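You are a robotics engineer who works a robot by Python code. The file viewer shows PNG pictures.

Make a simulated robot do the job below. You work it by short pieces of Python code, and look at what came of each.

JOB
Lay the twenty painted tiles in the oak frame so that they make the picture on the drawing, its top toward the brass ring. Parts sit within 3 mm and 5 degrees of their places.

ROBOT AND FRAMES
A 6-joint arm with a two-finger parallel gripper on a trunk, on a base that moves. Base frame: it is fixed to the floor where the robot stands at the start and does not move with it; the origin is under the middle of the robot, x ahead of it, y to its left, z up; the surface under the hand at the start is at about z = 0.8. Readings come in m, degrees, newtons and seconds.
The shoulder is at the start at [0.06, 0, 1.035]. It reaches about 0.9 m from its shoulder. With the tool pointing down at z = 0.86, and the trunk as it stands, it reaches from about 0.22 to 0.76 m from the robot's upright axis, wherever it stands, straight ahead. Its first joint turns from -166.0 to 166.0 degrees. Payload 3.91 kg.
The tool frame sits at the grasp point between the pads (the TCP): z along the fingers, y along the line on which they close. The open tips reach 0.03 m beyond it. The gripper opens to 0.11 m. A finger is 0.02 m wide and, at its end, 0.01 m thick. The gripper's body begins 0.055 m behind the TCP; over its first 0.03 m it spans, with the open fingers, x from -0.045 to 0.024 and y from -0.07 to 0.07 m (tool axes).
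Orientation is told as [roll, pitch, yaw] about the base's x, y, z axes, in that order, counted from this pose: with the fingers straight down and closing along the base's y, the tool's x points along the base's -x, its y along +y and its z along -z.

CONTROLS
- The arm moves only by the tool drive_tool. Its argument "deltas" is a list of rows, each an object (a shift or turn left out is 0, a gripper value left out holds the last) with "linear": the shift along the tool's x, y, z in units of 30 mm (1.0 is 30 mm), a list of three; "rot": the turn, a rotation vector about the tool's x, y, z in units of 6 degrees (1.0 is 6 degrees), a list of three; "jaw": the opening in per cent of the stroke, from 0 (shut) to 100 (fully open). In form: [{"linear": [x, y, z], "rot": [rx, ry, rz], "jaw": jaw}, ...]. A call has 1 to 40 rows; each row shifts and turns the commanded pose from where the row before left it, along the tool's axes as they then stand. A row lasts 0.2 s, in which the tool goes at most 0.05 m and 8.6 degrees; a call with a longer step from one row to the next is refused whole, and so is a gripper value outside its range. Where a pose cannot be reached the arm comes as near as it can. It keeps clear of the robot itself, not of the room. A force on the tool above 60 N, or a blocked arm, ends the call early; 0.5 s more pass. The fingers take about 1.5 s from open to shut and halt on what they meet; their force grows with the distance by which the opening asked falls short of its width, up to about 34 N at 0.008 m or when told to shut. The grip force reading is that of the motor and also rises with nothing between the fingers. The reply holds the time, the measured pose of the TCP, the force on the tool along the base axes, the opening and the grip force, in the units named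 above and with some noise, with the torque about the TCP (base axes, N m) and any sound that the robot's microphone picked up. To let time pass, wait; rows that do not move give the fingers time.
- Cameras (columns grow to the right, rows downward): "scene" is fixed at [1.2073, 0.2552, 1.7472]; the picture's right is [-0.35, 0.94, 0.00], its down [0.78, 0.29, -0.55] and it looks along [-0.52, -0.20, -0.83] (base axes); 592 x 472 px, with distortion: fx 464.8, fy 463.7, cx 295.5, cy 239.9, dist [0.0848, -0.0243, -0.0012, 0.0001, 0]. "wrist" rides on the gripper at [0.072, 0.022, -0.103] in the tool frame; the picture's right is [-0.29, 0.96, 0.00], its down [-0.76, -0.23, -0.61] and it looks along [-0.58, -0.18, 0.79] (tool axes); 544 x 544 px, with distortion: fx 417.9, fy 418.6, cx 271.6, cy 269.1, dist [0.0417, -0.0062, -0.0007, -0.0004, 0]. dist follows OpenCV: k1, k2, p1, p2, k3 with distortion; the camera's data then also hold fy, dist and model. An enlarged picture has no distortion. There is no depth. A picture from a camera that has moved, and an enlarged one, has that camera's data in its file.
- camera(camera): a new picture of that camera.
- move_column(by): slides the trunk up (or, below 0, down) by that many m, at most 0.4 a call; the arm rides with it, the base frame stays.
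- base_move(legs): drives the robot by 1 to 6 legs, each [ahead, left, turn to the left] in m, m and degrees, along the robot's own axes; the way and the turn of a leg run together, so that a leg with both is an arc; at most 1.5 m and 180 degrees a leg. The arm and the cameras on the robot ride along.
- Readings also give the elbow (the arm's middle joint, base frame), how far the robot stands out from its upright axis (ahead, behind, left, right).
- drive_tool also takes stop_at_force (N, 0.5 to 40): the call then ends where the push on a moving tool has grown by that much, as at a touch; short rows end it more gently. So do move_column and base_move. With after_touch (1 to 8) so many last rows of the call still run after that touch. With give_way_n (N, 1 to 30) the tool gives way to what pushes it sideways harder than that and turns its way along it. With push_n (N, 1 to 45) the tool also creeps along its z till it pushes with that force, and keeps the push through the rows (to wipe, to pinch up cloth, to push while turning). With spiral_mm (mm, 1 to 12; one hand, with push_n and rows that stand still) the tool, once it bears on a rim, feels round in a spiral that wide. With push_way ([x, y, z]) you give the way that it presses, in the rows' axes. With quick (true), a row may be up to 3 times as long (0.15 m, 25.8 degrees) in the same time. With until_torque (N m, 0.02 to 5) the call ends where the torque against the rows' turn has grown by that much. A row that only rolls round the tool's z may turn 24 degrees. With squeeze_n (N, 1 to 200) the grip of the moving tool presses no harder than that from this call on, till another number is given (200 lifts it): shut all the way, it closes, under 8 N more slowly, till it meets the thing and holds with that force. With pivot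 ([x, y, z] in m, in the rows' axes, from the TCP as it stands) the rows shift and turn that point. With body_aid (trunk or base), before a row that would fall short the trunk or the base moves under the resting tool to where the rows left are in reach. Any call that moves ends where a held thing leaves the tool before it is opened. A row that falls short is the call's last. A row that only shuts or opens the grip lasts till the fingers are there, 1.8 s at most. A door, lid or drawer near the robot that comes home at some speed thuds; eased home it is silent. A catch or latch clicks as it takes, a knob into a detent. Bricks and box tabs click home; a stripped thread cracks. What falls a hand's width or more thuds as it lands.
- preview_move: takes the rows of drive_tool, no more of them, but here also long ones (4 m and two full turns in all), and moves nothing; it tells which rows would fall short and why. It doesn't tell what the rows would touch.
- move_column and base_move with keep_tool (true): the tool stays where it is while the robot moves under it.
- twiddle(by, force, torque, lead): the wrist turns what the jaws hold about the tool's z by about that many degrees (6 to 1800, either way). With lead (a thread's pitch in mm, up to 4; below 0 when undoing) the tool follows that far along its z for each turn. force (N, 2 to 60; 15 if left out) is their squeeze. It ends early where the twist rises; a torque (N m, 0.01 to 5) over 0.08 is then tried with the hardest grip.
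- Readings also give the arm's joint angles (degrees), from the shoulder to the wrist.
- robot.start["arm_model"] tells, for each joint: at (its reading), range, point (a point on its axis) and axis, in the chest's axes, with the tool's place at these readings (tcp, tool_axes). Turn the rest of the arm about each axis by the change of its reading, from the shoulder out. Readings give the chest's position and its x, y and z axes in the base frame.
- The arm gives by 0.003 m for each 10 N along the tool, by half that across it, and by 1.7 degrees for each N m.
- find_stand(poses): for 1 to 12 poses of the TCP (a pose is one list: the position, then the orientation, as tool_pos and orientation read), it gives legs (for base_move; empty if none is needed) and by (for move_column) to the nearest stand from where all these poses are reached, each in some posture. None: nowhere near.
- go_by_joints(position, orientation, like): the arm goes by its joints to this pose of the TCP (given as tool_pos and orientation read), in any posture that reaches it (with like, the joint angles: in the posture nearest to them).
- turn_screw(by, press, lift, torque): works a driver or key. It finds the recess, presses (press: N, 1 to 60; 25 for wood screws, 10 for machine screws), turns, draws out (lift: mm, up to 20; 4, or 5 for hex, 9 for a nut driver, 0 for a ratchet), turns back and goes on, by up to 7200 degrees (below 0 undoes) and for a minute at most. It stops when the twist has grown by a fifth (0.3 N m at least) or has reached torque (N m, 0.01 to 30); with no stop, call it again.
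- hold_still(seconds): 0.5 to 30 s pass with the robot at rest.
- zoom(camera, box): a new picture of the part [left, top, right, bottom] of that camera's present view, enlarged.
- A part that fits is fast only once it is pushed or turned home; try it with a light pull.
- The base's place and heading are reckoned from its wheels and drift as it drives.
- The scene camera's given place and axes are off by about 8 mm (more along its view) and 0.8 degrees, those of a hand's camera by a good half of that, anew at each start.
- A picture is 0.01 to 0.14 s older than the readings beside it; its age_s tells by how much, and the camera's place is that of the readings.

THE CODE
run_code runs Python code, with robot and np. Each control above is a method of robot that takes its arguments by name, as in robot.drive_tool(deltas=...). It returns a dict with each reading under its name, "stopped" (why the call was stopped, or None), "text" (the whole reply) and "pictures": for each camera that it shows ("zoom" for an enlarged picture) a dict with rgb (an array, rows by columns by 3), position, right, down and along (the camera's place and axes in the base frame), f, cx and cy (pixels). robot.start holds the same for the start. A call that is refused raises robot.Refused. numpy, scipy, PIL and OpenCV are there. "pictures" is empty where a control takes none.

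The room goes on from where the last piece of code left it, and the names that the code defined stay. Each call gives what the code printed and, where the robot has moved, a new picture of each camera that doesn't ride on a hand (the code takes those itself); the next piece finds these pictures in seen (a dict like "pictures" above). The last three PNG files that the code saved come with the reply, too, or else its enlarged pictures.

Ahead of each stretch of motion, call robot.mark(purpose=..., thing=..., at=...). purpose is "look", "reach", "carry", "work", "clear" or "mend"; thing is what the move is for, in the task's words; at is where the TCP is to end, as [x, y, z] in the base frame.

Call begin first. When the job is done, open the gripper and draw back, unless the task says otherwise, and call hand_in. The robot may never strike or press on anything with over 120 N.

Request:
begin()

```text
The code runs in /workdir/runs/start0.
t: 0.0
tool_pos: [0.3673, -0.156, 1.096]
orientation: [0.0, 0.0, 0.0]
contact_force: [0.9, -0.5, 0.3]
moment: [-0.01, -0.01, -0.02]
width: 0.1099
gripper_force: 0.0
joint angles: [27.0, 8.0, 0.0, 93.8, 0.0, 78.2, -27.0]
elbow: [0.079, -0.0118, 1.4021]
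trunk travel left (down, up): [-0.475, 0.115]
robot x, y, heading: [-0.0003, -0.0012, -0.3]
stands out: [0.418, 0.296, 0.296, 0.296]
chest position: [-0.0004, -0.0, 1.0346]
chest axes: [[1.0, 0.0, -0.0002], [0.0, 1.0, -0.0002], [0.0002, 0.0002, 1.0]]
at 0 s; pictures: scene
```

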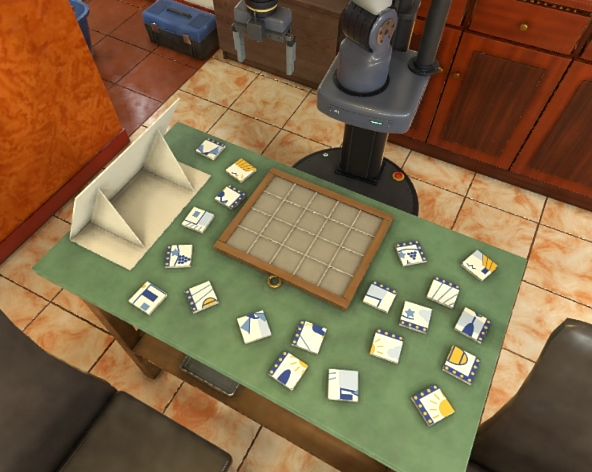

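```python
print(robot.start.keys())
for k,v in robot.start.items():
    if k not in('pictures',): print(k, v)
p=robot.start['pictures']
for c in p: print(c,{k:v for k,v in p[c].items() if k!='rgb'})
from PIL import Image
r=robot.camera(camera='wrist')
print(r['text'])
w=r['pictures']['wrist']; print({k:v for k,v in w.items() if k!='rgb'})
Image.fromarray(w['rgb']).save('w0.png')
z=robot.zoom(camera='scene',box=[20,80,320,380]); Image.fromarray(z['pictures']['zoom']['rgb']).save('z0.png')
print({k:v for k,v in z['pictures']['zoom'].items() if k!='rgb'}, z['pictures']['zoom']['rgb'].shape)
z=robot.zoom(camera='scene',box=[230,150,540,460]); Image.fromarray(z['pictures']['zoom']['rgb']).save('z1.png')
```

```text
dict_keys(['stopped', 'text', 't', 'tool_pos', 'orientation', 'contact_force', 'moment', 'width', 'gripper_force', 'joint angles', 'elbow', 'trunk travel left (down, up)', 'robot x, y, heading', 'stands out', 'chest position', 'chest axes', 'pictures', 'arm_model'])
stopped None
text t: 0.0
tool_pos: [0.3673, -0.156, 1.096]
orientation: [0.0, 0.0, 0.0]
contact_force: [0.9, -0.5, 0.3]
moment: [-0.01, -0.01, -0.02]
width: 0.1099
gripper_force: 0.0
joint angles: [27.0, 8.0, 0.0, 93.8, 0.0, 78.2, -27.0]
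elbow: [0.079, -0.0118, 1.4021]
trunk travel left (down, up): [-0.475, 0.115]
robot x, y, heading: [-0.0003, -0.0012, -0.3]
stands out: [0.418, 0.296, 0.296, 0.296]
chest position: [-0.0004, -0.0, 1.0346]
chest axes: [[1.0, 0.0, -0.0002], [0.0, 1.0, -0.0002], [0.0002, 0.0002, 1.0]]
t 0.0
tool_pos [0.3673, -0.156, 1.096]
orientation [0.0, 0.0, 0.0]
contact_force [0.9, -0.5, 0.3]
moment [-0.01, -0.01, -0.02]
width 0.1099
gripper_force 0.0
joint angles [27.0, 8.0, 0.0, 93.8, 0.0, 78.2, -27.0]
elbow [0.079, -0.0118, 1.4021]
trunk travel left (down, up) [-0.475, 0.115]
robot x, y, heading [-0.0003, -0.0012, -0.3]
stands out [0.418, 0.296, 0.296, 0.296]
chest position [-0.0004, -0.0, 1.0346]
chest axes [[1.0, 0.0, -0.0002], [0.0, 1.0, -0.0002], [0.0002, 0.0002, 1.0]]
arm_model {'at': [27.02, 7.98, 0.0, 93.81, 0.0, 78.21, -27.02], 'range': [[-164.0, 164.0], [-84.0, 118.0], [0.0, 0.0], [2.0, 152.0], [-164.0, 164.0], [-115.0, 115.0], [-172.0, 172.0]], 'point': [[0.0598, -0.0002, -0.1655], [0.0598, -0.0002, 0.0002], [0.0732, -0.0071, 0.1083], [0.0782, -0.0097, 0.3648], [0.1666, -0.0548, 0.3135], [0.3658, -0.1564, 0.2668], [0.3658, -0.1563, 0.1968]], 'axis': [[0.0002, 0.0002, -1.0], [0.4543, 0.8908, 0.0003], [0.0, 0.0, 0.0], [0.4543, 0.8908, 0.0003], [0.8721, -0.4447, -0.2042], [0.4543, 0.8908, 0.0003], [0.0002, 0.0002, -1.0]], 'slides': [False, False, False, False, False, False, False], 'tcp': [0.3659, -0.1563, 0.0618], 'tool_axes': [[-1.0, 0.0, -0.0002], [0.0, 1.0, 0.0002], [0.0002, 0.0002, -1.0]]}
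scene {'position': array([1.2073, 0.2552, 1.7472]), 'right': array([-0.3538,  0.9353,  0.    ]), 'down': array([ 0.7796,  0.2949, -0.5525]), 'along': array([-0.5167, -0.1955, -0.8335]), 'f': 464.8, 'cx': 295.5, 'cy': 239.9, 'fy': 463.7, 'dist': array([ 0.0848, -0.0243, -0.0012,  0.0001,  0.    ]), 'model': 'radial', 'age_s': 0.105}
wrist {'position': array([ 0.2942, -0.1331,  1.1985]), 'right': array([2.896e-01, 9.572e-01, 9.000e-04]), 'down': array([ 0.7606, -0.2307,  0.607 ]), 'along': array([ 0.5811, -0.1751, -0.7947]), 'f': 417.9, 'cx': 271.6, 'cy': 269.1, 'fy': 418.6, 'dist': array([ 0.0417, -0.0062, -0.0007, -0.0004,  0.    ]), 'model': 'radial', 'age_s': 0.098}
taken
{'position': array([ 0.2942, -0.1331,  1.1985]), 'right': array([2.896e-01, 9.572e-01, 9.000e-04]), 'down': array([ 0.7606, -0.2307,  0.607 ]), 'along': array([ 0.5811, -0.1751, -0.7947]), 'f': 417.9, 'cx': 271.6, 'cy': 269.1, 'fy': 418.6, 'dist': array([ 0.0417, -0.0062, -0.0007, -0.0004,  0.    ]), 'model': 'radial', 'age_s': 0.098}
{'position': array([1.2073, 0.2552, 1.7472]), 'right': array([-0.3538,  0.9353,  0.    ]), 'down': array([ 0.7796,  0.2949, -0.5525]), 'along': array([-0.5167, -0.1955, -0.8335]), 'f': 742.6, 'cx': 468.8, 'cy': 253.2, 'age_s': 0.105} (476, 592, 3)
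at 0 s; pictures: w0.png, z0.png, z1.png
```

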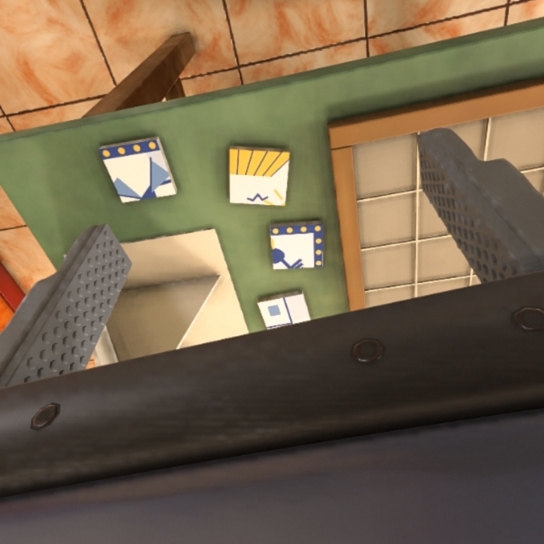

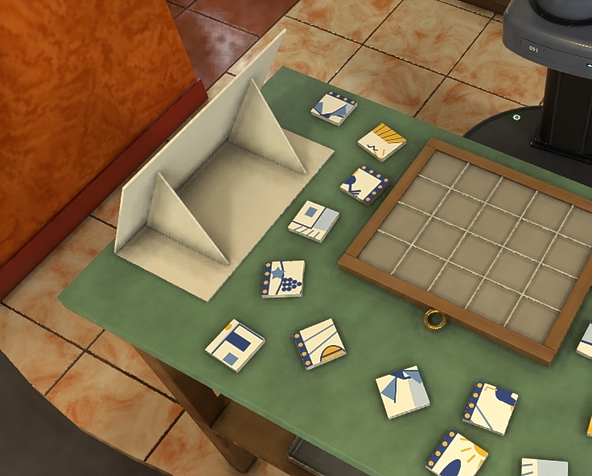

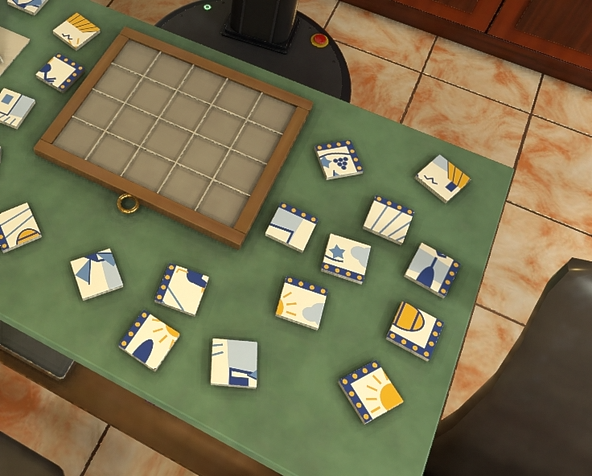

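```python
import cv2, pickle
from PIL import Image, ImageDraw
from scipy.spatial.transform import Rotation as Rot
def camR(c):
    R=np.array([c['right'],c['down'],c['along']],float)
    u,s,vt=np.linalg.svd(R); return u@vt
def proj(c,P):
    P=np.asarray(P,float); sh=P.shape[:-1]
    q=(P.reshape(-1,3)-np.array(c['position']))@camR(c).T
    x=q[:,0]/q[:,2]; y=q[:,1]/q[:,2]
    if 'dist' in c and c['dist'] is not None:
        k1,k2,p1,p2,k3=c['dist']; r2=x*x+y*y
        r2c=np.minimum(r2,1.5)
        f=1+k1*r2c+k2*r2c**2+k3*r2c**3
        x,y=x*f+2*p1*x*y+p2*(r2+2*x*x), y*f+p1*(r2+2*y*y)+2*p2*x*y
    uv=np.stack([c['f']*x+c['cx'],c.get('fy',c['f'])*y+c['cy']],-1)
    uv[q[:,2]<=0]=-1e4
    return uv.reshape(sh+(2,))
def ray(c,uv):
    uv=np.asarray(uv,float).reshape(-1,2)
    K=np.array([[c['f'],0,c['cx']],[0,c.get('fy',c['f']),c['cy']],[0,0,1]])
    d=np.array(c['dist'],float) if 'dist' in c and c['dist'] is not None else np.zeros(5)
    n=cv2.undistortPoints(uv.reshape(-1,1,2),K,d).reshape(-1,2)
    return np.c_[n,np.ones(len(n))]@camR(c)
def unproj(c,uv,z):
    d=ray(c,uv); o=np.array(c['position'])
    return o+d*((z-o[2])/d[:,2])[:,None]
def ortho(c,x0,x1,y0,y1,z,res):
    # picture: up = +x, right = -y (as seen by the robot)
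    xs=np.arange(x1,x0,-res); ys=np.arange(y1,y0,-res)
    X,Y=np.meshgrid(xs,ys,indexing='ij')
    uv=proj(c,np.stack([X,Y,np.full_like(X,z)],-1)).astype(np.float32)
    im=cv2.remap(c['rgb'],uv[...,0],uv[...,1],cv2.INTER_CUBIC)
    h,w=c['rgb'].shape[:2]
    m=np.minimum(np.minimum(uv[...,0],w-1-uv[...,0]),np.minimum(uv[...,1],h-1-uv[...,1]))
    return im,m
def save(im,n): Image.fromarray(np.clip(im,0,255).astype(np.uint8)).save(n)
S0=robot.start['pictures']['scene']; W0=w
zs=[]
for top in range(80,420,62):
    for left in range(30,500,80):
        box=[left,top,min(left+100,592),min(top+80,472)]
        zs.append(robot.zoom(camera='scene',box=box)['pictures']['zoom'])
print(len(zs), zs[0]['rgb'].shape, zs[0]['f'])
def mosaic(zs,x0,x1,y0,y1,z,res):
    acc=None
    for c in zs:
        im,m=ortho(c,x0,x1,y0,y1,z,res)
        wt=np.clip(m,0,40)[...,None]
        if acc is None: acc=np.zeros(im.shape); ws=np.zeros(wt.shape)
        acc+=im*wt; ws+=wt
    return acc/np.maximum(ws,1e-6)
M=mosaic(zs,0.2,0.9,-0.65,0.65,0.81,0.001)
save(M,'m.png')
```

```text
36 (476, 592, 3) 2791.9
at 0 s; pictures: m.png
```

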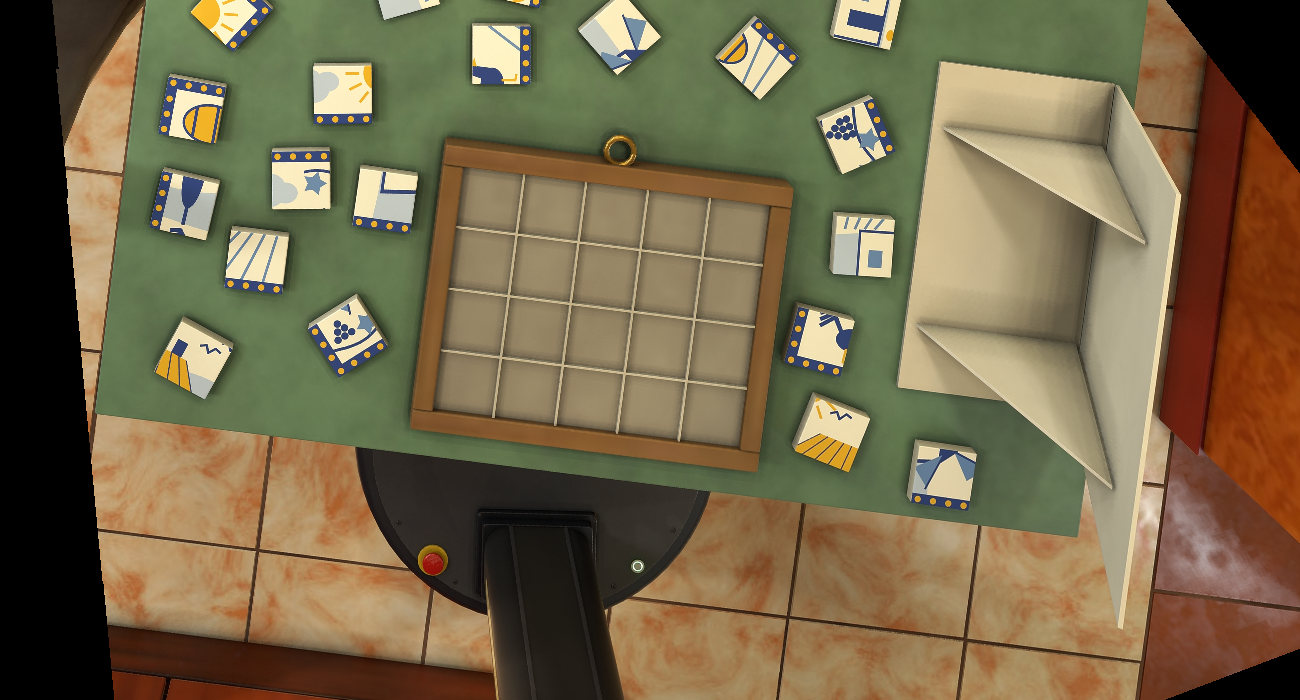

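```python
def tri(cs,uvs):
    A=np.zeros((3,3));b=np.zeros(3);L=[]
    for c,uv in zip(cs,uvs):
        d=ray(c,uv)[0]; d/=np.linalg.norm(d); o=np.array(c['position']); Pm=np.eye(3)-np.outer(d,d); A+=Pm;b+=Pm@o; L.append((Pm,o))
    X=np.linalg.solve(A,b); return X,[round(np.linalg.norm(Pm@(X-o)),4) for Pm,o in L]
for mp,wp in [((832,432),(258,176)),((942,474),(138,171)),((820,339),(296,245)),((758,470),(329,127))]:
    P=np.array([0.9-mp[1]*0.001,0.65-mp[0]*0.001,0.81])
    print(tri([S0,W0],[proj(S0,P),wp]))
```

```text
(array([ 0.46312048, -0.1922386 ,  0.80357181]), [np.float64(0.0068), np.float64(0.0068)])
(array([ 0.42247051, -0.30191927,  0.8082404 ]), [np.float64(0.0077), np.float64(0.0077)])
(array([ 0.55636302, -0.17862164,  0.80298701]), [np.float64(0.0051), np.float64(0.0051)])
(array([ 0.4328266 , -0.11392296,  0.81135386]), [np.float64(0.0066), np.float64(0.0066)])
at 0 s; pictures: none, as the robot has not moved
```

```python
for top in [390]:
    for left in range(200,500,80):
        box=[left,top,min(left+100,592),min(top+80,472)]
        zs.append(robot.zoom(camera='scene',box=box)['pictures']['zoom'])
M=mosaic(zs,0.33,1.05,-0.55,0.6,0.81,0.0008)
save(M,'m.png'); print(M.shape)
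```

```text
(900, 1438, 3)
at 0 s; pictures: m.png
```

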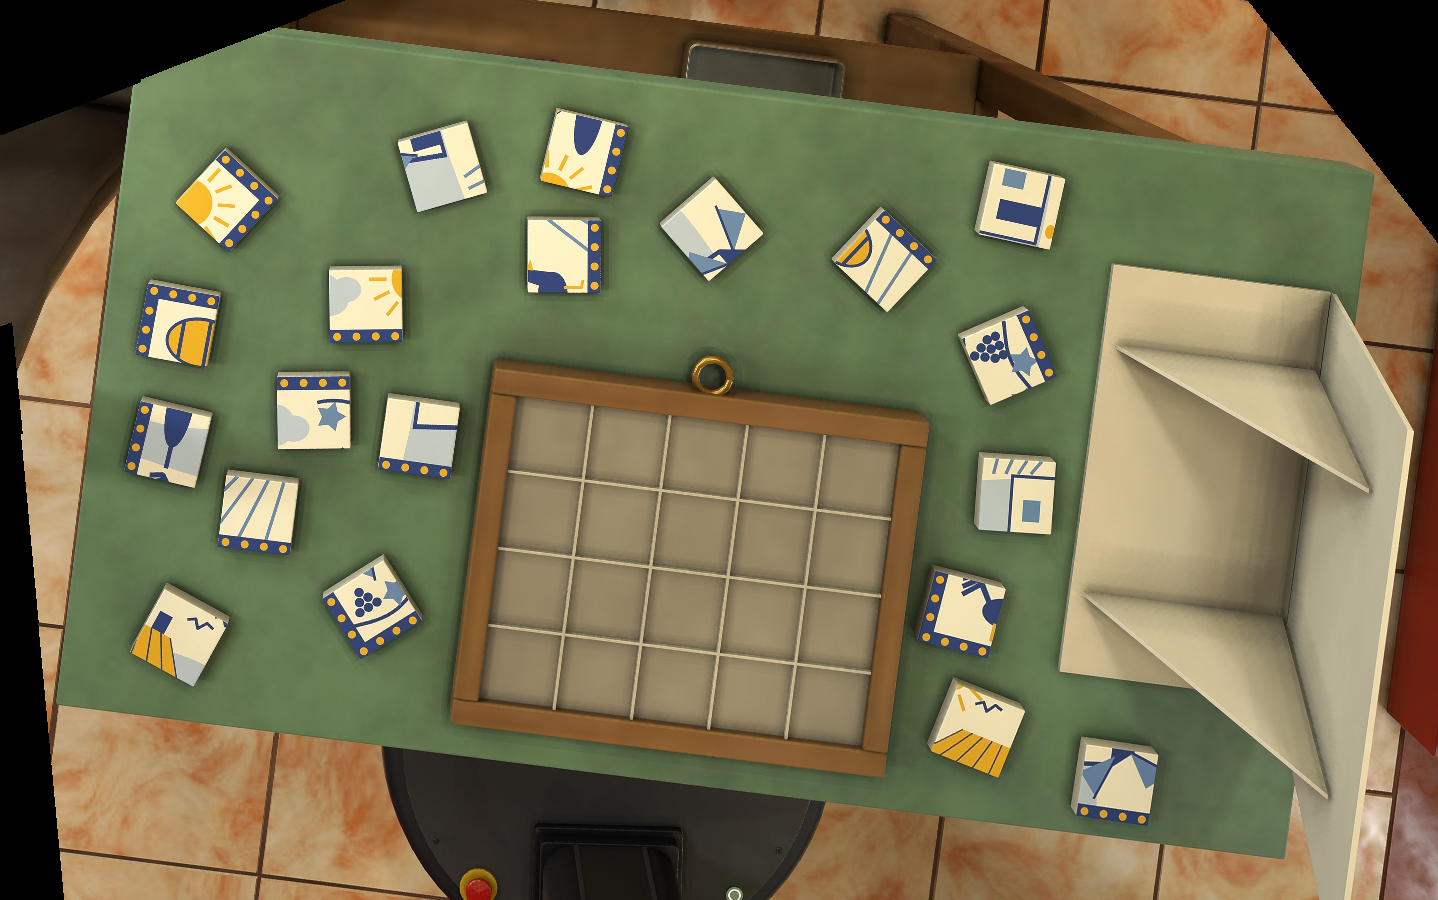

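```python
za=robot.zoom(camera='scene',box=[0,60,270,290])['pictures']['zoom']; save(cv2.resize(za['rgb'],None,fx=2,fy=2,interpolation=cv2.INTER_CUBIC),'a.png')
zb=robot.zoom(camera='scene',box=[310,240,410,320])['pictures']['zoom']; save(cv2.resize(zb['rgb'],None,fx=2,fy=2,interpolation=cv2.INTER_CUBIC),'b.png')
zc=robot.zoom(camera='wrist',box=[210,100,410,300])['pictures']['zoom']; save(cv2.resize(zc['rgb'],None,fx=2,fy=2,interpolation=cv2.INTER_CUBIC),'c.png')
print(unproj(S0,[[0,275],[130,147],[0,262]],0.0))
print(unproj(S0,[[70,238],[131,269],[211,175],[33,270],[178,123]],0.80))
```

```text
[[ 7.26949077e-01 -1.24667450e+00  0.00000000e+00]
 [-1.10532318e-01 -1.14931681e+00 -2.22044605e-16]
 [ 6.75412386e-01 -1.28948218e+00  0.00000000e+00]]
[[ 0.80739532 -0.47664637  0.8       ]
 [ 0.83163861 -0.29575431  0.8       ]
 [ 0.50461595 -0.25285629  0.8       ]
 [ 0.9109642  -0.50012735  0.8       ]
 [ 0.35977    -0.42947101  0.8       ]]
at 0 s; pictures: a.png, b.png, c.png
```

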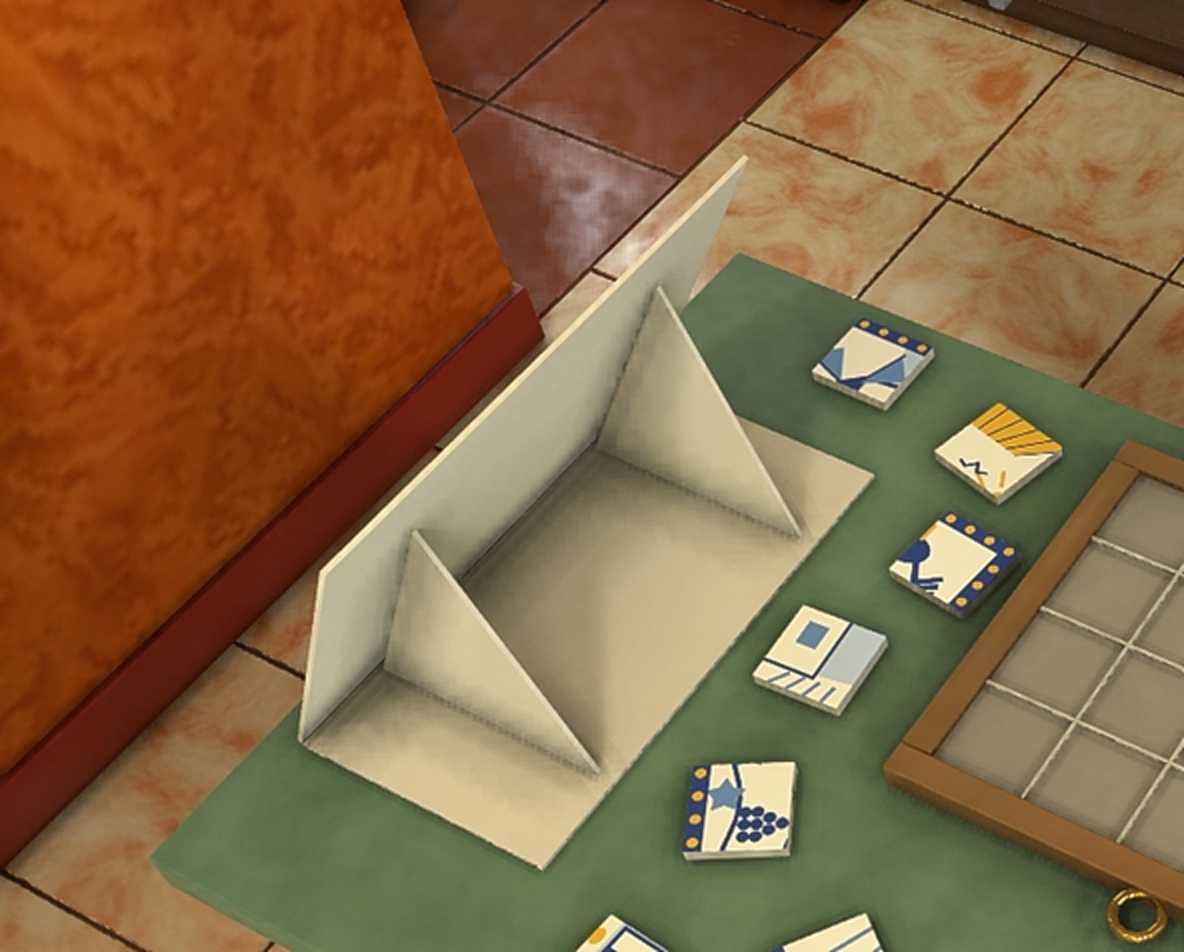

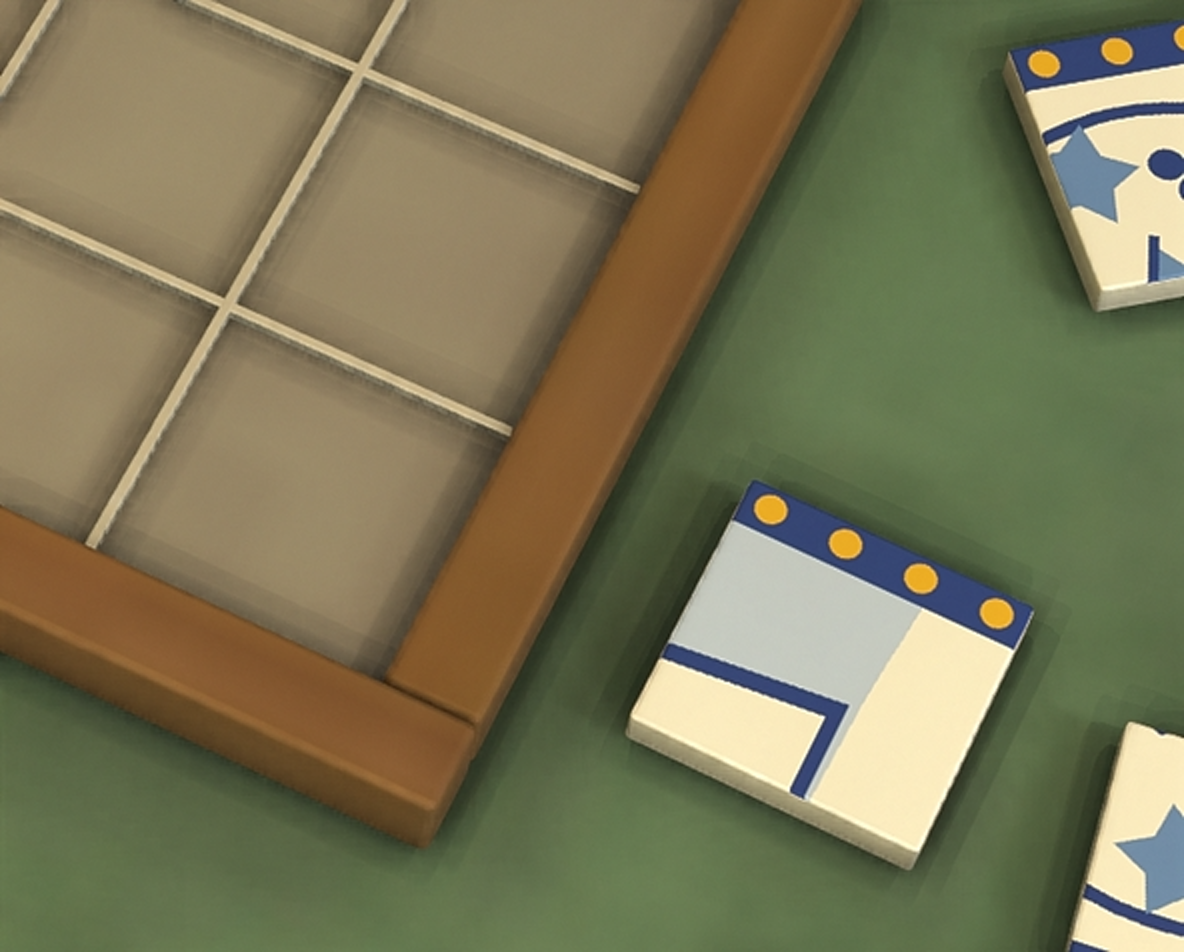

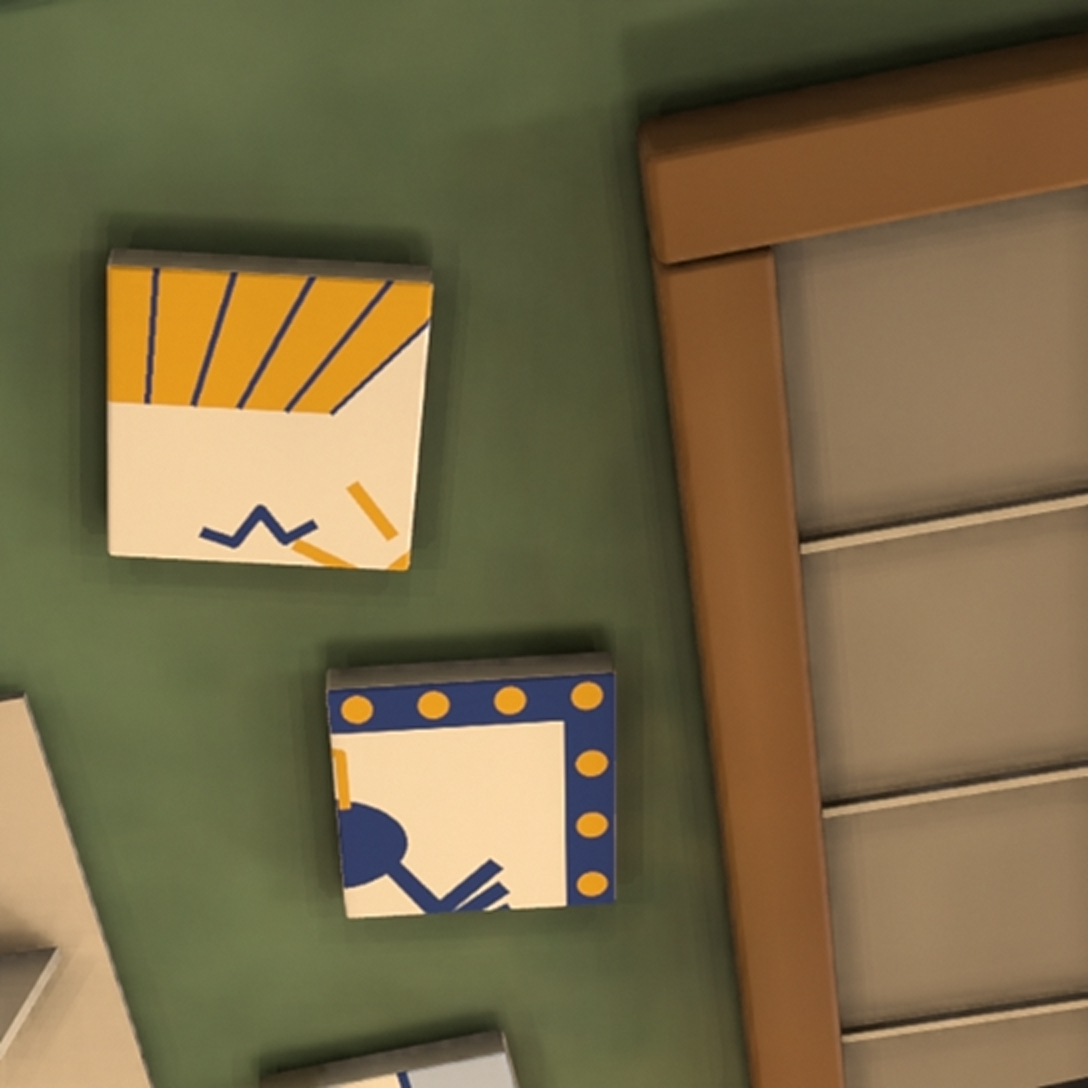

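```python
zd=robot.zoom(camera='wrist',box=[60,0,300,180])['pictures']['zoom']; save(cv2.resize(zd['rgb'],None,fx=2,fy=2,interpolation=cv2.INTER_CUBIC),'a.png')
ze=robot.zoom(camera='scene',box=[60,280,320,472])['pictures']['zoom']; save(cv2.resize(ze['rgb'],None,fx=2,fy=2,interpolation=cv2.INTER_CUBIC),'b.png')
zf=robot.zoom(camera='scene',box=[220,0,500,230])['pictures']['zoom']; save(cv2.resize(zf['rgb'],None,fx=2,fy=2,interpolation=cv2.INTER_CUBIC),'c.png')
# board height
for top,bot in [((322,572),(300,740))]:
    B=unproj(za,np.array(bot)/2,0.80)[0]
    for h in np.arange(1.0,1.14,0.02): print(round(h,2),unproj(za,np.array(top)/2,h)[0].round(3),unproj(za,np.array((745,157))/2,h)[0].round(3),B.round(3))
```

```text
1.0 [ 0.807 -0.37   1.   ] [ 0.463 -0.323  1.   ] [ 0.81  -0.475  0.8  ]
1.02 [ 0.818 -0.353  1.02 ] [ 0.483 -0.308  1.02 ] [ 0.81  -0.475  0.8  ]
1.04 [ 0.828 -0.337  1.04 ] [ 0.502 -0.292  1.04 ] [ 0.81  -0.475  0.8  ]
1.06 [ 0.839 -0.32   1.06 ] [ 0.522 -0.277  1.06 ] [ 0.81  -0.475  0.8  ]
1.08 [ 0.85  -0.303  1.08 ] [ 0.542 -0.261  1.08 ] [ 0.81  -0.475  0.8  ]
1.1 [ 0.86  -0.286  1.1  ] [ 0.562 -0.246  1.1  ] [ 0.81  -0.475  0.8  ]
1.12 [ 0.871 -0.27   1.12 ] [ 0.582 -0.23   1.12 ] [ 0.81  -0.475  0.8  ]
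at 0 s; pictures: a.png, b.png, c.png
```

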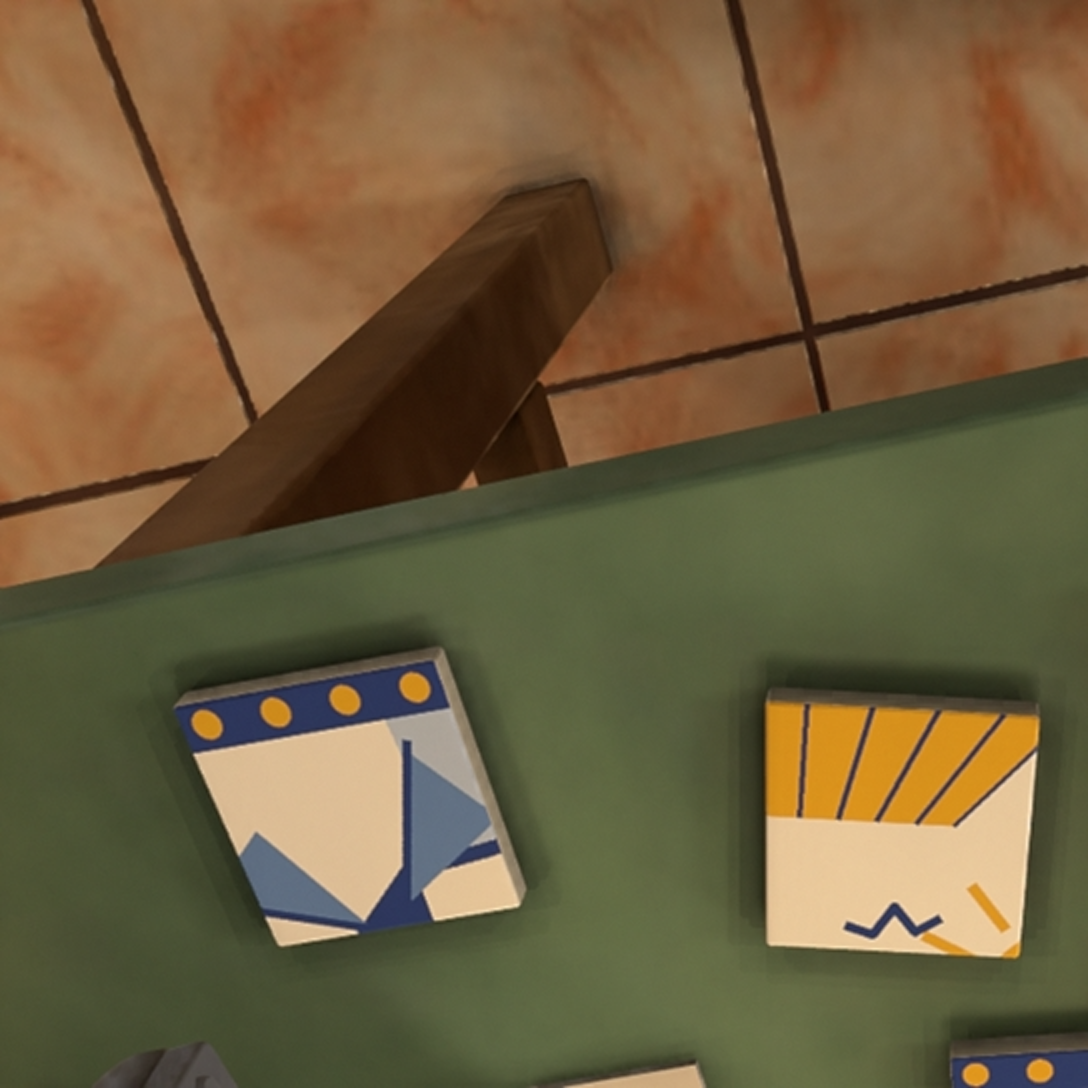

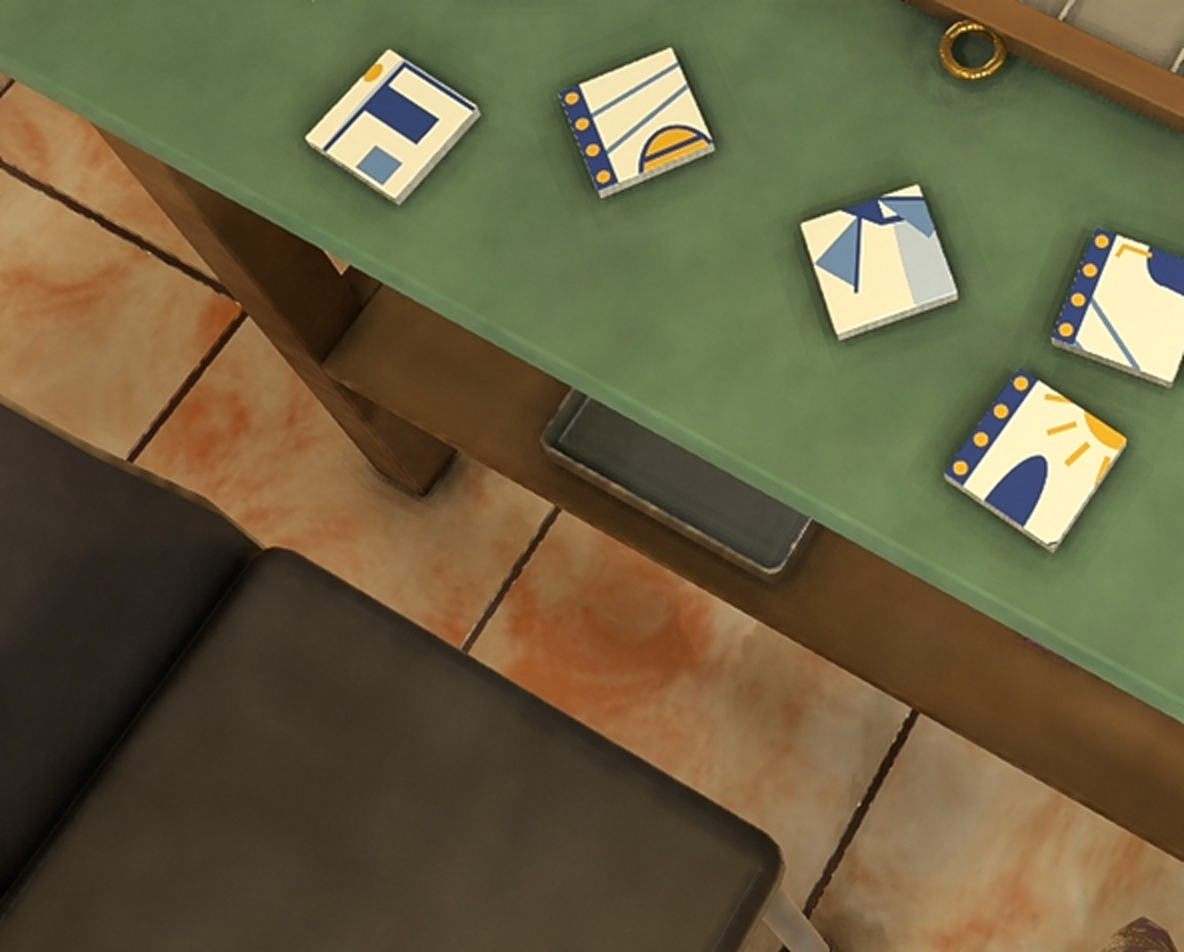

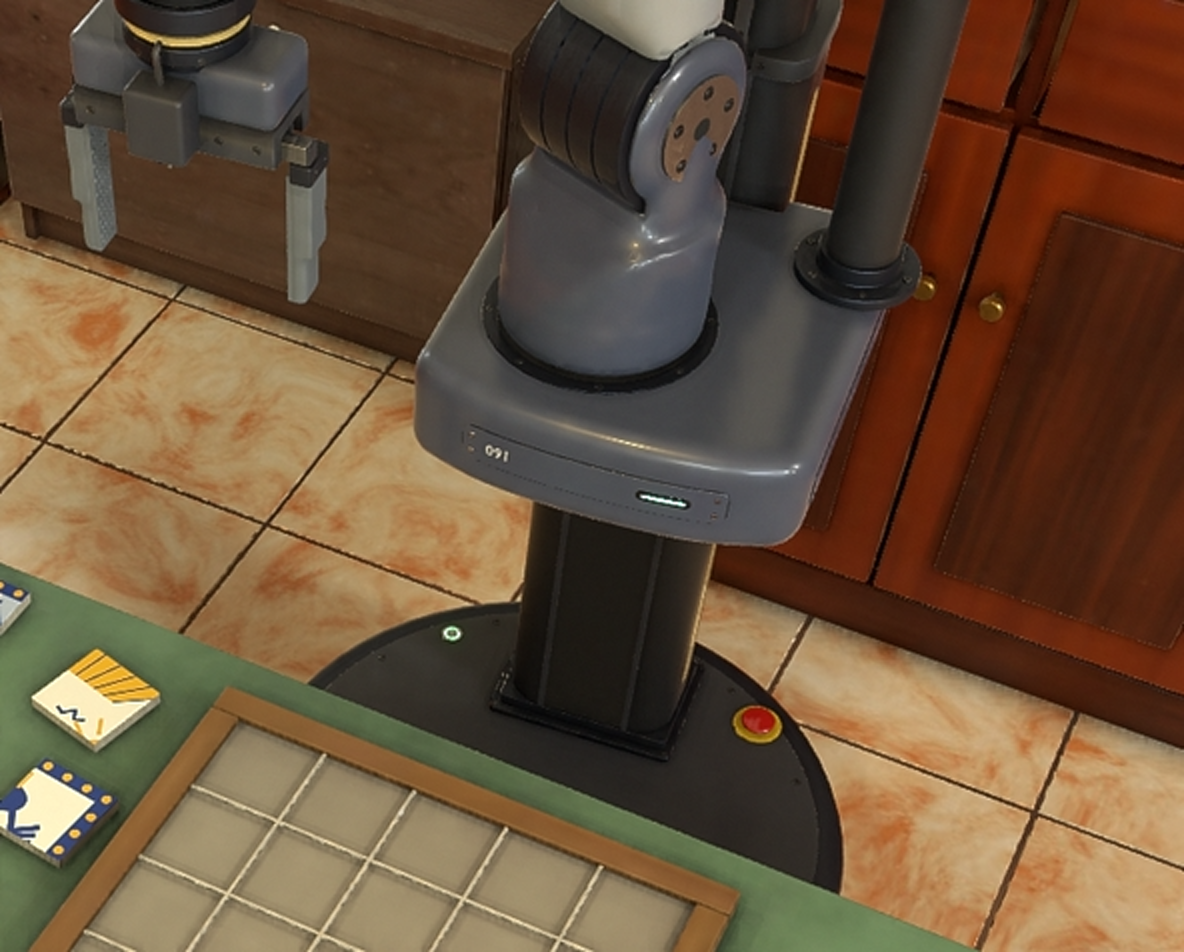

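```python
def h2(p): return (np.array(p,float)+0.5)/2-0.5
def height(c,top,bot,zb_):
    B=unproj(c,h2(bot),zb_)[0]
    hs=np.arange(0,0.4,0.0001); uv=proj(c,B+hs[:,None]*np.array([0,0,1.]))
    e=np.linalg.norm(uv-h2(top),axis=1); i=e.argmin(); return round(hs[i],4),round(e[i],1),B.round(3)
P=unproj(zb,h2([(753,481),(1033,607),(913,853),(628,716)]),0.81); print('tile sides',np.linalg.norm(P-np.roll(P,1,0),axis=1))
print('tile h',height(zb,(913,851),(911,869),0.8),height(zb,(628,716),(627,735),0.8))
print('frame h',height(zb,(433,803),(428,847),0.8))
P=unproj(zb,h2([(360,73),(228,308)]),0.81); print('pitch',np.linalg.norm(P[0]-P[1]))
P=unproj(zc,h2([(108,266),(433,285),(409,571),(109,554)]),0.81); print('tile sides wrist',np.linalg.norm(P-np.roll(P,1,0),axis=1))
print('tile h',height(zc,(433,285),(430,268),0.8),height(zc,(613,672),(610,652),0.8),height(zc,(329,689),(328,670),0.8))
print('frame h',height(zc,(655,158),(642,122),0.8))
print('platform',unproj(zf,h2([(425,352),(600,435),(797,470)]),0.865).round(3))
print('near leg',unproj(zd,h2([(505,197),(586,179),(612,268)]),0).round(3))
print('floor seen to',unproj(zd,h2([(820,410),(1088,360)]),0).round(3),unproj(zd,h2([(820,410),(1088,360)]),0.25).round(3))
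print('far leg', unproj(ze,h2([(423,496),(456,455)]),0).round(3), height(ze,(322,366),(423,496),0))
print('table edge',unproj(W0,[(0,135),(544,20)],0.8).round(3))
```

```text
tile sides [0.05724835 0.05737899 0.05808573 0.05757949]
tile h (np.float64(0.0072), np.float64(2.3), array([0.73, 0.29, 0.8 ])) (np.float64(0.0076), np.float64(2.0), array([0.723, 0.233, 0.8  ]))
frame h (np.float64(0.0187), np.float64(2.1), array([0.758, 0.205, 0.8  ]))
pitch 0.06191616604872842
tile sides wrist [0.05692666 0.05736985 0.05711811 0.0575014 ]
tile h (np.float64(0.008), np.float64(0.7), array([ 0.449, -0.162,  0.8  ])) (np.float64(0.0077), np.float64(0.4), array([ 0.537, -0.148,  0.8  ])) (np.float64(0.0073), np.float64(0.5), array([ 0.525, -0.204,  0.8  ]))
frame h (np.float64(0.0184), np.float64(0.6), array([ 0.435, -0.12 ,  0.8  ]))
platform [[ 0.141 -0.075  0.865]
 [ 0.18   0.061  0.865]
 [ 0.167  0.191  0.865]]
near leg [[ 0.395 -0.425  0.   ]
 [ 0.4   -0.379  0.   ]
 [ 0.445 -0.382  0.   ]]
floor seen to [[ 0.551 -0.295  0.   ]
 [ 0.57  -0.137  0.   ]] [[ 0.497 -0.261  0.25 ]
 [ 0.513 -0.136  0.25 ]]
far leg [[ 0.892 -0.427  0.   ]
 [ 0.853 -0.419  0.   ]] (np.float64(0.2916), np.float64(2.1), array([ 0.892, -0.427,  0.   ]))
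table edge [[ 0.358 -0.421  0.8  ]
 [ 0.407  0.064  0.8  ]]
at 0 s; pictures: none, as the robot has not moved
```

```python
R0=np.diag([-1.,1,-1])
def Rof(o): return Rot.from_euler('xyz',o,degrees=True).as_matrix()@R0
def Ryaw(y): return Rof([0,0,y])
def oof(R): return Rot.from_matrix(R@R0).as_euler('xyz',degrees=True)
def Rz(a): return Rot.from_euler('z',a,degrees=True).as_matrix()
last=robot.start
def cur(): return np.array(last['tool_pos'],float), Rof(last['orientation'])
def rows_of(p0,Rm0,ps,Rs,jaws=None):
    rows=[];p,R=p0,Rm0
    for i,(q,Q) in enumerate(zip(ps,Rs)):
        r={'linear':[float(v) for v in R.T@(q-p)/0.03],'rot':[float(v) for v in np.degrees(Rot.from_matrix(R.T@Q).as_rotvec())/6]}
        if jaws is not None and jaws[i] is not None: r['jaw']=float(jaws[i])
        rows.append(r);p,R=q,Q
    return rows
def ease(n,a=0.25):
    t=(np.arange(2000)+0.5)/2000; v=np.minimum(1,np.minimum(t,1-t)/a); s=np.r_[0,np.cumsum(v)]; s/=s[-1]
    return np.interp(np.arange(1,n+1)/n,np.linspace(0,1,2001),s)
def bez(C,s):
    C=np.array(C,float); s=np.asarray(s)[:,None,None]; P=np.broadcast_to(C,(len(s),)+C.shape)
    while P.shape[1]>1: P=P[:,:-1]*(1-s)+P[:,1:]*s
    return P[:,0]
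def path(ctrl,Ra,Rb,vmax=0.045,wmax=8.0):
    s=np.linspace(0,1,400); P=bez(ctrl,s); L=np.r_[0,np.cumsum(np.linalg.norm(np.diff(P,axis=0),axis=1))]
    rv=Rot.from_matrix(Ra.T@Rb).as_rotvec(); ang=np.degrees(np.linalg.norm(rv))
    n=int(np.ceil(max(L[-1]/vmax,ang/wmax,2)/0.75)); e=ease(n)
    ps=[np.array([np.interp(x*L[-1],L,P[:,k]) for k in range(3)]) for x in e]
    return ps,[Ra@Rot.from_rotvec(rv*x).as_matrix() for x in e]
def brief(r): print({k:r[k] for k in ('t','tool_pos','orientation','contact_force','width','gripper_force','joint angles','stopped') if k in r})
p,R=cur()
camT=R.T@(W0['position']-p); camA=camR(W0)@R
print(camT,camA)
C=np.array([0.655,-0.385,0.92]); d=np.array([-0.48,-0.40,0.78]); d/=np.linalg.norm(d); cam=C+0.46*d
wt=(ray(W0,[280,160])[0])@R; wt/=np.linalg.norm(wt)
yaw=np.degrees(np.arctan2(-d[1],-d[0]))+14.5
Ry=Ryaw(yaw); a=Ry@wt; ax=np.cross(a,-d); Rl=Rot.from_rotvec(ax/np.linalg.norm(ax)*np.arcsin(np.linalg.norm(ax))).as_matrix()@Ry
pl=cam-Rl@camT; print('look pose',pl,oof(Rl))
B=np.array([0.15,-0.085,0]); 
pl0=Rz(7)@(pl-B); Rl0=Rz(7)@Rl; print(pl0,oof(Rl0))
ps,Rs=path([p,pl0],R,Rl0); rows=rows_of(p,R,ps,Rs); print(len(rows)); print(robot.preview_move(deltas=rows)['text'])
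zg=robot.zoom(camera='scene',box=[235,160,335,240])['pictures']['zoom']; save(cv2.resize(zg['rgb'],None,fx=2,fy=2,interpolation=cv2.INTER_CUBIC),'a.png')
zh=robot.zoom(camera='wrist',box=[330,200,430,300])['pictures']['zoom']; save(cv2.resize(zh['rgb'],None,fx=2,fy=2,interpolation=cv2.INTER_CUBIC),'b.png')
```

```text
[ 0.0731  0.0229 -0.1025] [[-2.89599191e-01  9.57147595e-01 -8.89317927e-04]
 [-7.60532312e-01 -2.30674254e-01 -6.06943153e-01]
 [-5.81139321e-01 -1.75093891e-01  7.94744750e-01]]
look pose [ 0.51495529 -0.5074803   1.2013422 ] [ -4.24594245 -15.29882819  54.71409334]
[ 0.41372236 -0.37485433  1.2013422 ] [ -4.24594245 -15.29882819  61.71409334]
11
every row is in reach
at 0 s; pictures: scene, a.png, b.png
```

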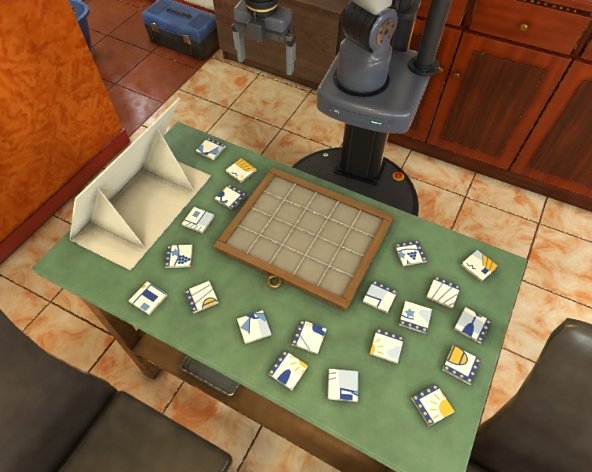

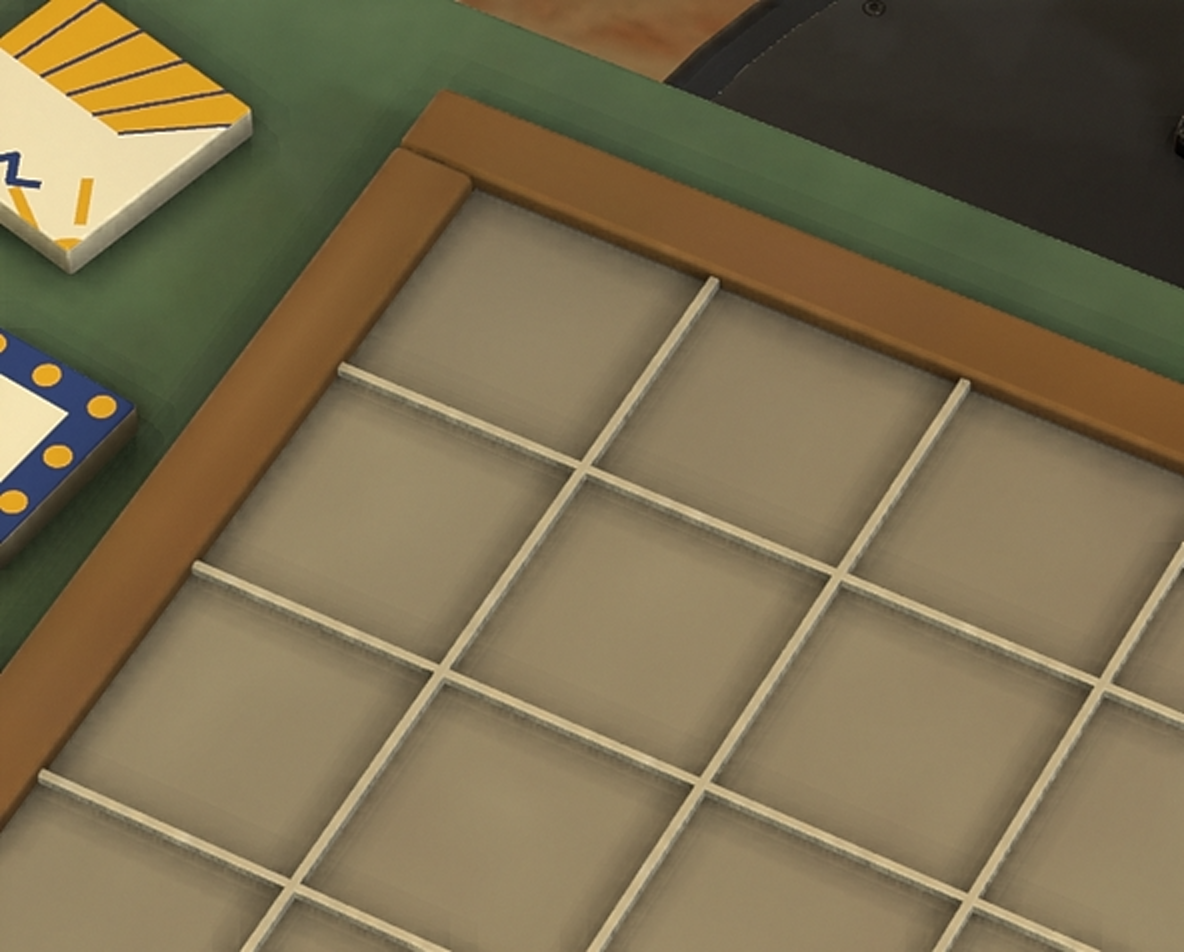

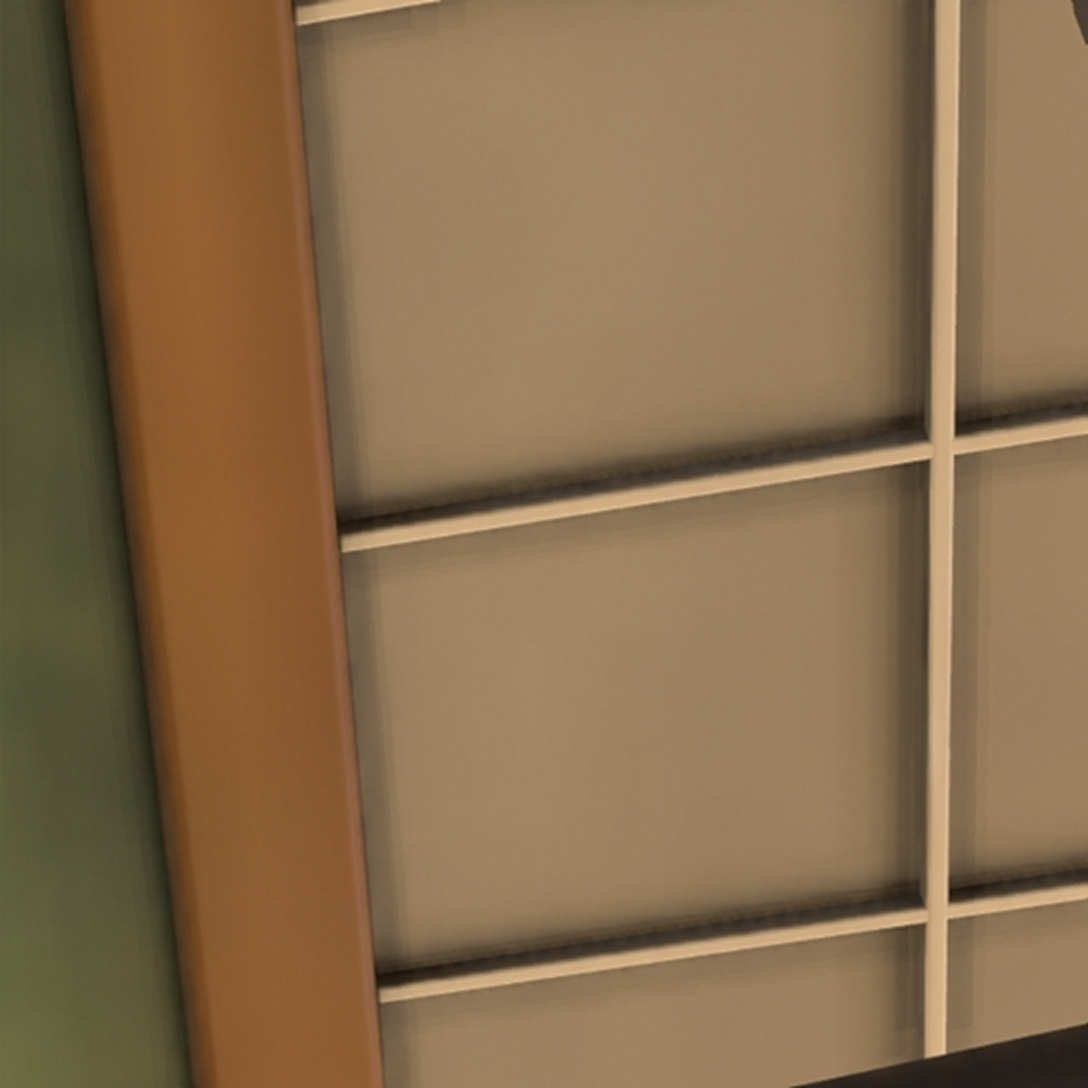

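```python
import time
def wshots(boxes):
    return [robot.zoom(camera='wrist',box=list(b))['pictures']['zoom'] for b in boxes]
GRID=[(l,t,l+200,t+200) for t in (0,150) for l in (0,172,344)]
views=[]
def view(name,boxes=GRID):
    r=robot.camera(camera='wrist'); v={'name':name,'full':r['pictures']['wrist'],'z':wshots(boxes),'p':np.array(last['tool_pos']),'R':Rof(last['orientation']),'width':last['width'],'last':{k:x for k,x in last.items() if k!='pictures'}}
    views.append(v); return v
v0=view('start')
print([ (c['position'],c['along']) for c in v0['z']])
robot.mark(purpose='look',thing='the drawing',at=[float(x) for x in pl0])
last=robot.drive_tool(deltas=rows); print(last['text']); print(last['pictures'].keys())
robot.mark(purpose='look',thing='the drawing',at=[float(x) for x in pl])
leg=Rz(3.5)@B
last=robot.base_move(legs=[[float(leg[0]),float(leg[1]),-7.0]]); print(last['text'])
v1=view('drawing'); save(cv2.resize(v1['full']['rgb'],None,fx=2,fy=2,interpolation=cv2.INTER_CUBIC),'a.png')
```

```text
[(array([ 0.2942, -0.1331,  1.1985]), array([ 0.5811, -0.1751, -0.7947])), (array([ 0.2942, -0.1331,  1.1985]), array([ 0.5811, -0.1751, -0.7947])), (array([ 0.2942, -0.1331,  1.1985]), array([ 0.5811, -0.1751, -0.7947])), (array([ 0.2942, -0.1331,  1.1985]), array([ 0.5811, -0.1751, -0.7947])), (array([ 0.2942, -0.1331,  1.1985]), array([ 0.5811, -0.1751, -0.7947])), (array([ 0.2942, -0.1331,  1.1985]), array([ 0.5811, -0.1751, -0.7947]))]
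t: 3.2
tool_pos: [0.4124, -0.3758, 1.2028]
orientation: [-4.1, -15.5, 61.6]
contact_force: [0.6, 0.2, -0.7]
moment: [-0.02, 0.01, -0.01]
width: 0.1099
gripper_force: 0.0
joint angles: [53.0, 35.4, 0.0, 40.8, 16.4, 105.7, -109.7]
elbow: [0.1707, -0.1479, 1.346]
joints allow a turn about the tool's z of: [280.0, -60.0]
trunk travel left (down, up): [-0.475, 0.115]
robot x, y, heading: [-0.0003, -0.0012, -0.3]
stands out: [0.479, 0.296, 0.296, 0.477]
chest position: [0.0008, 0.0, 1.0349]
chest axes: [[1.0, 0.0, -0.0004], [0.0, 1.0, 0.0005], [0.0004, -0.0005, 1.0]]
dict_keys([])
t: 4.9
tool_pos: [0.5159, -0.5105, 1.2024]
orientation: [-4.1, -15.4, 54.4]
contact_force: [-0.2, -0.1, 0.3]
moment: [0.01, 0.02, 0.02]
width: 0.1099
gripper_force: 0.1
joint angles: [53.0, 35.4, 0.0, 40.8, 16.4, 105.7, -109.7]
elbow: [0.3041, -0.2556, 1.3472]
trunk travel left (down, up): [-0.475, 0.115]
robot x, y, heading: [0.1551, -0.0857, -7.4]
stands out: [0.48, 0.296, 0.296, 0.477]
chest position: [0.1542, -0.0876, 1.0353]
chest axes: [[0.9921, -0.1254, -0.0006], [0.1254, 0.9921, 0.0006], [0.0005, -0.0006, 1.0]]
at 5 s; pictures: scene, a.png
```

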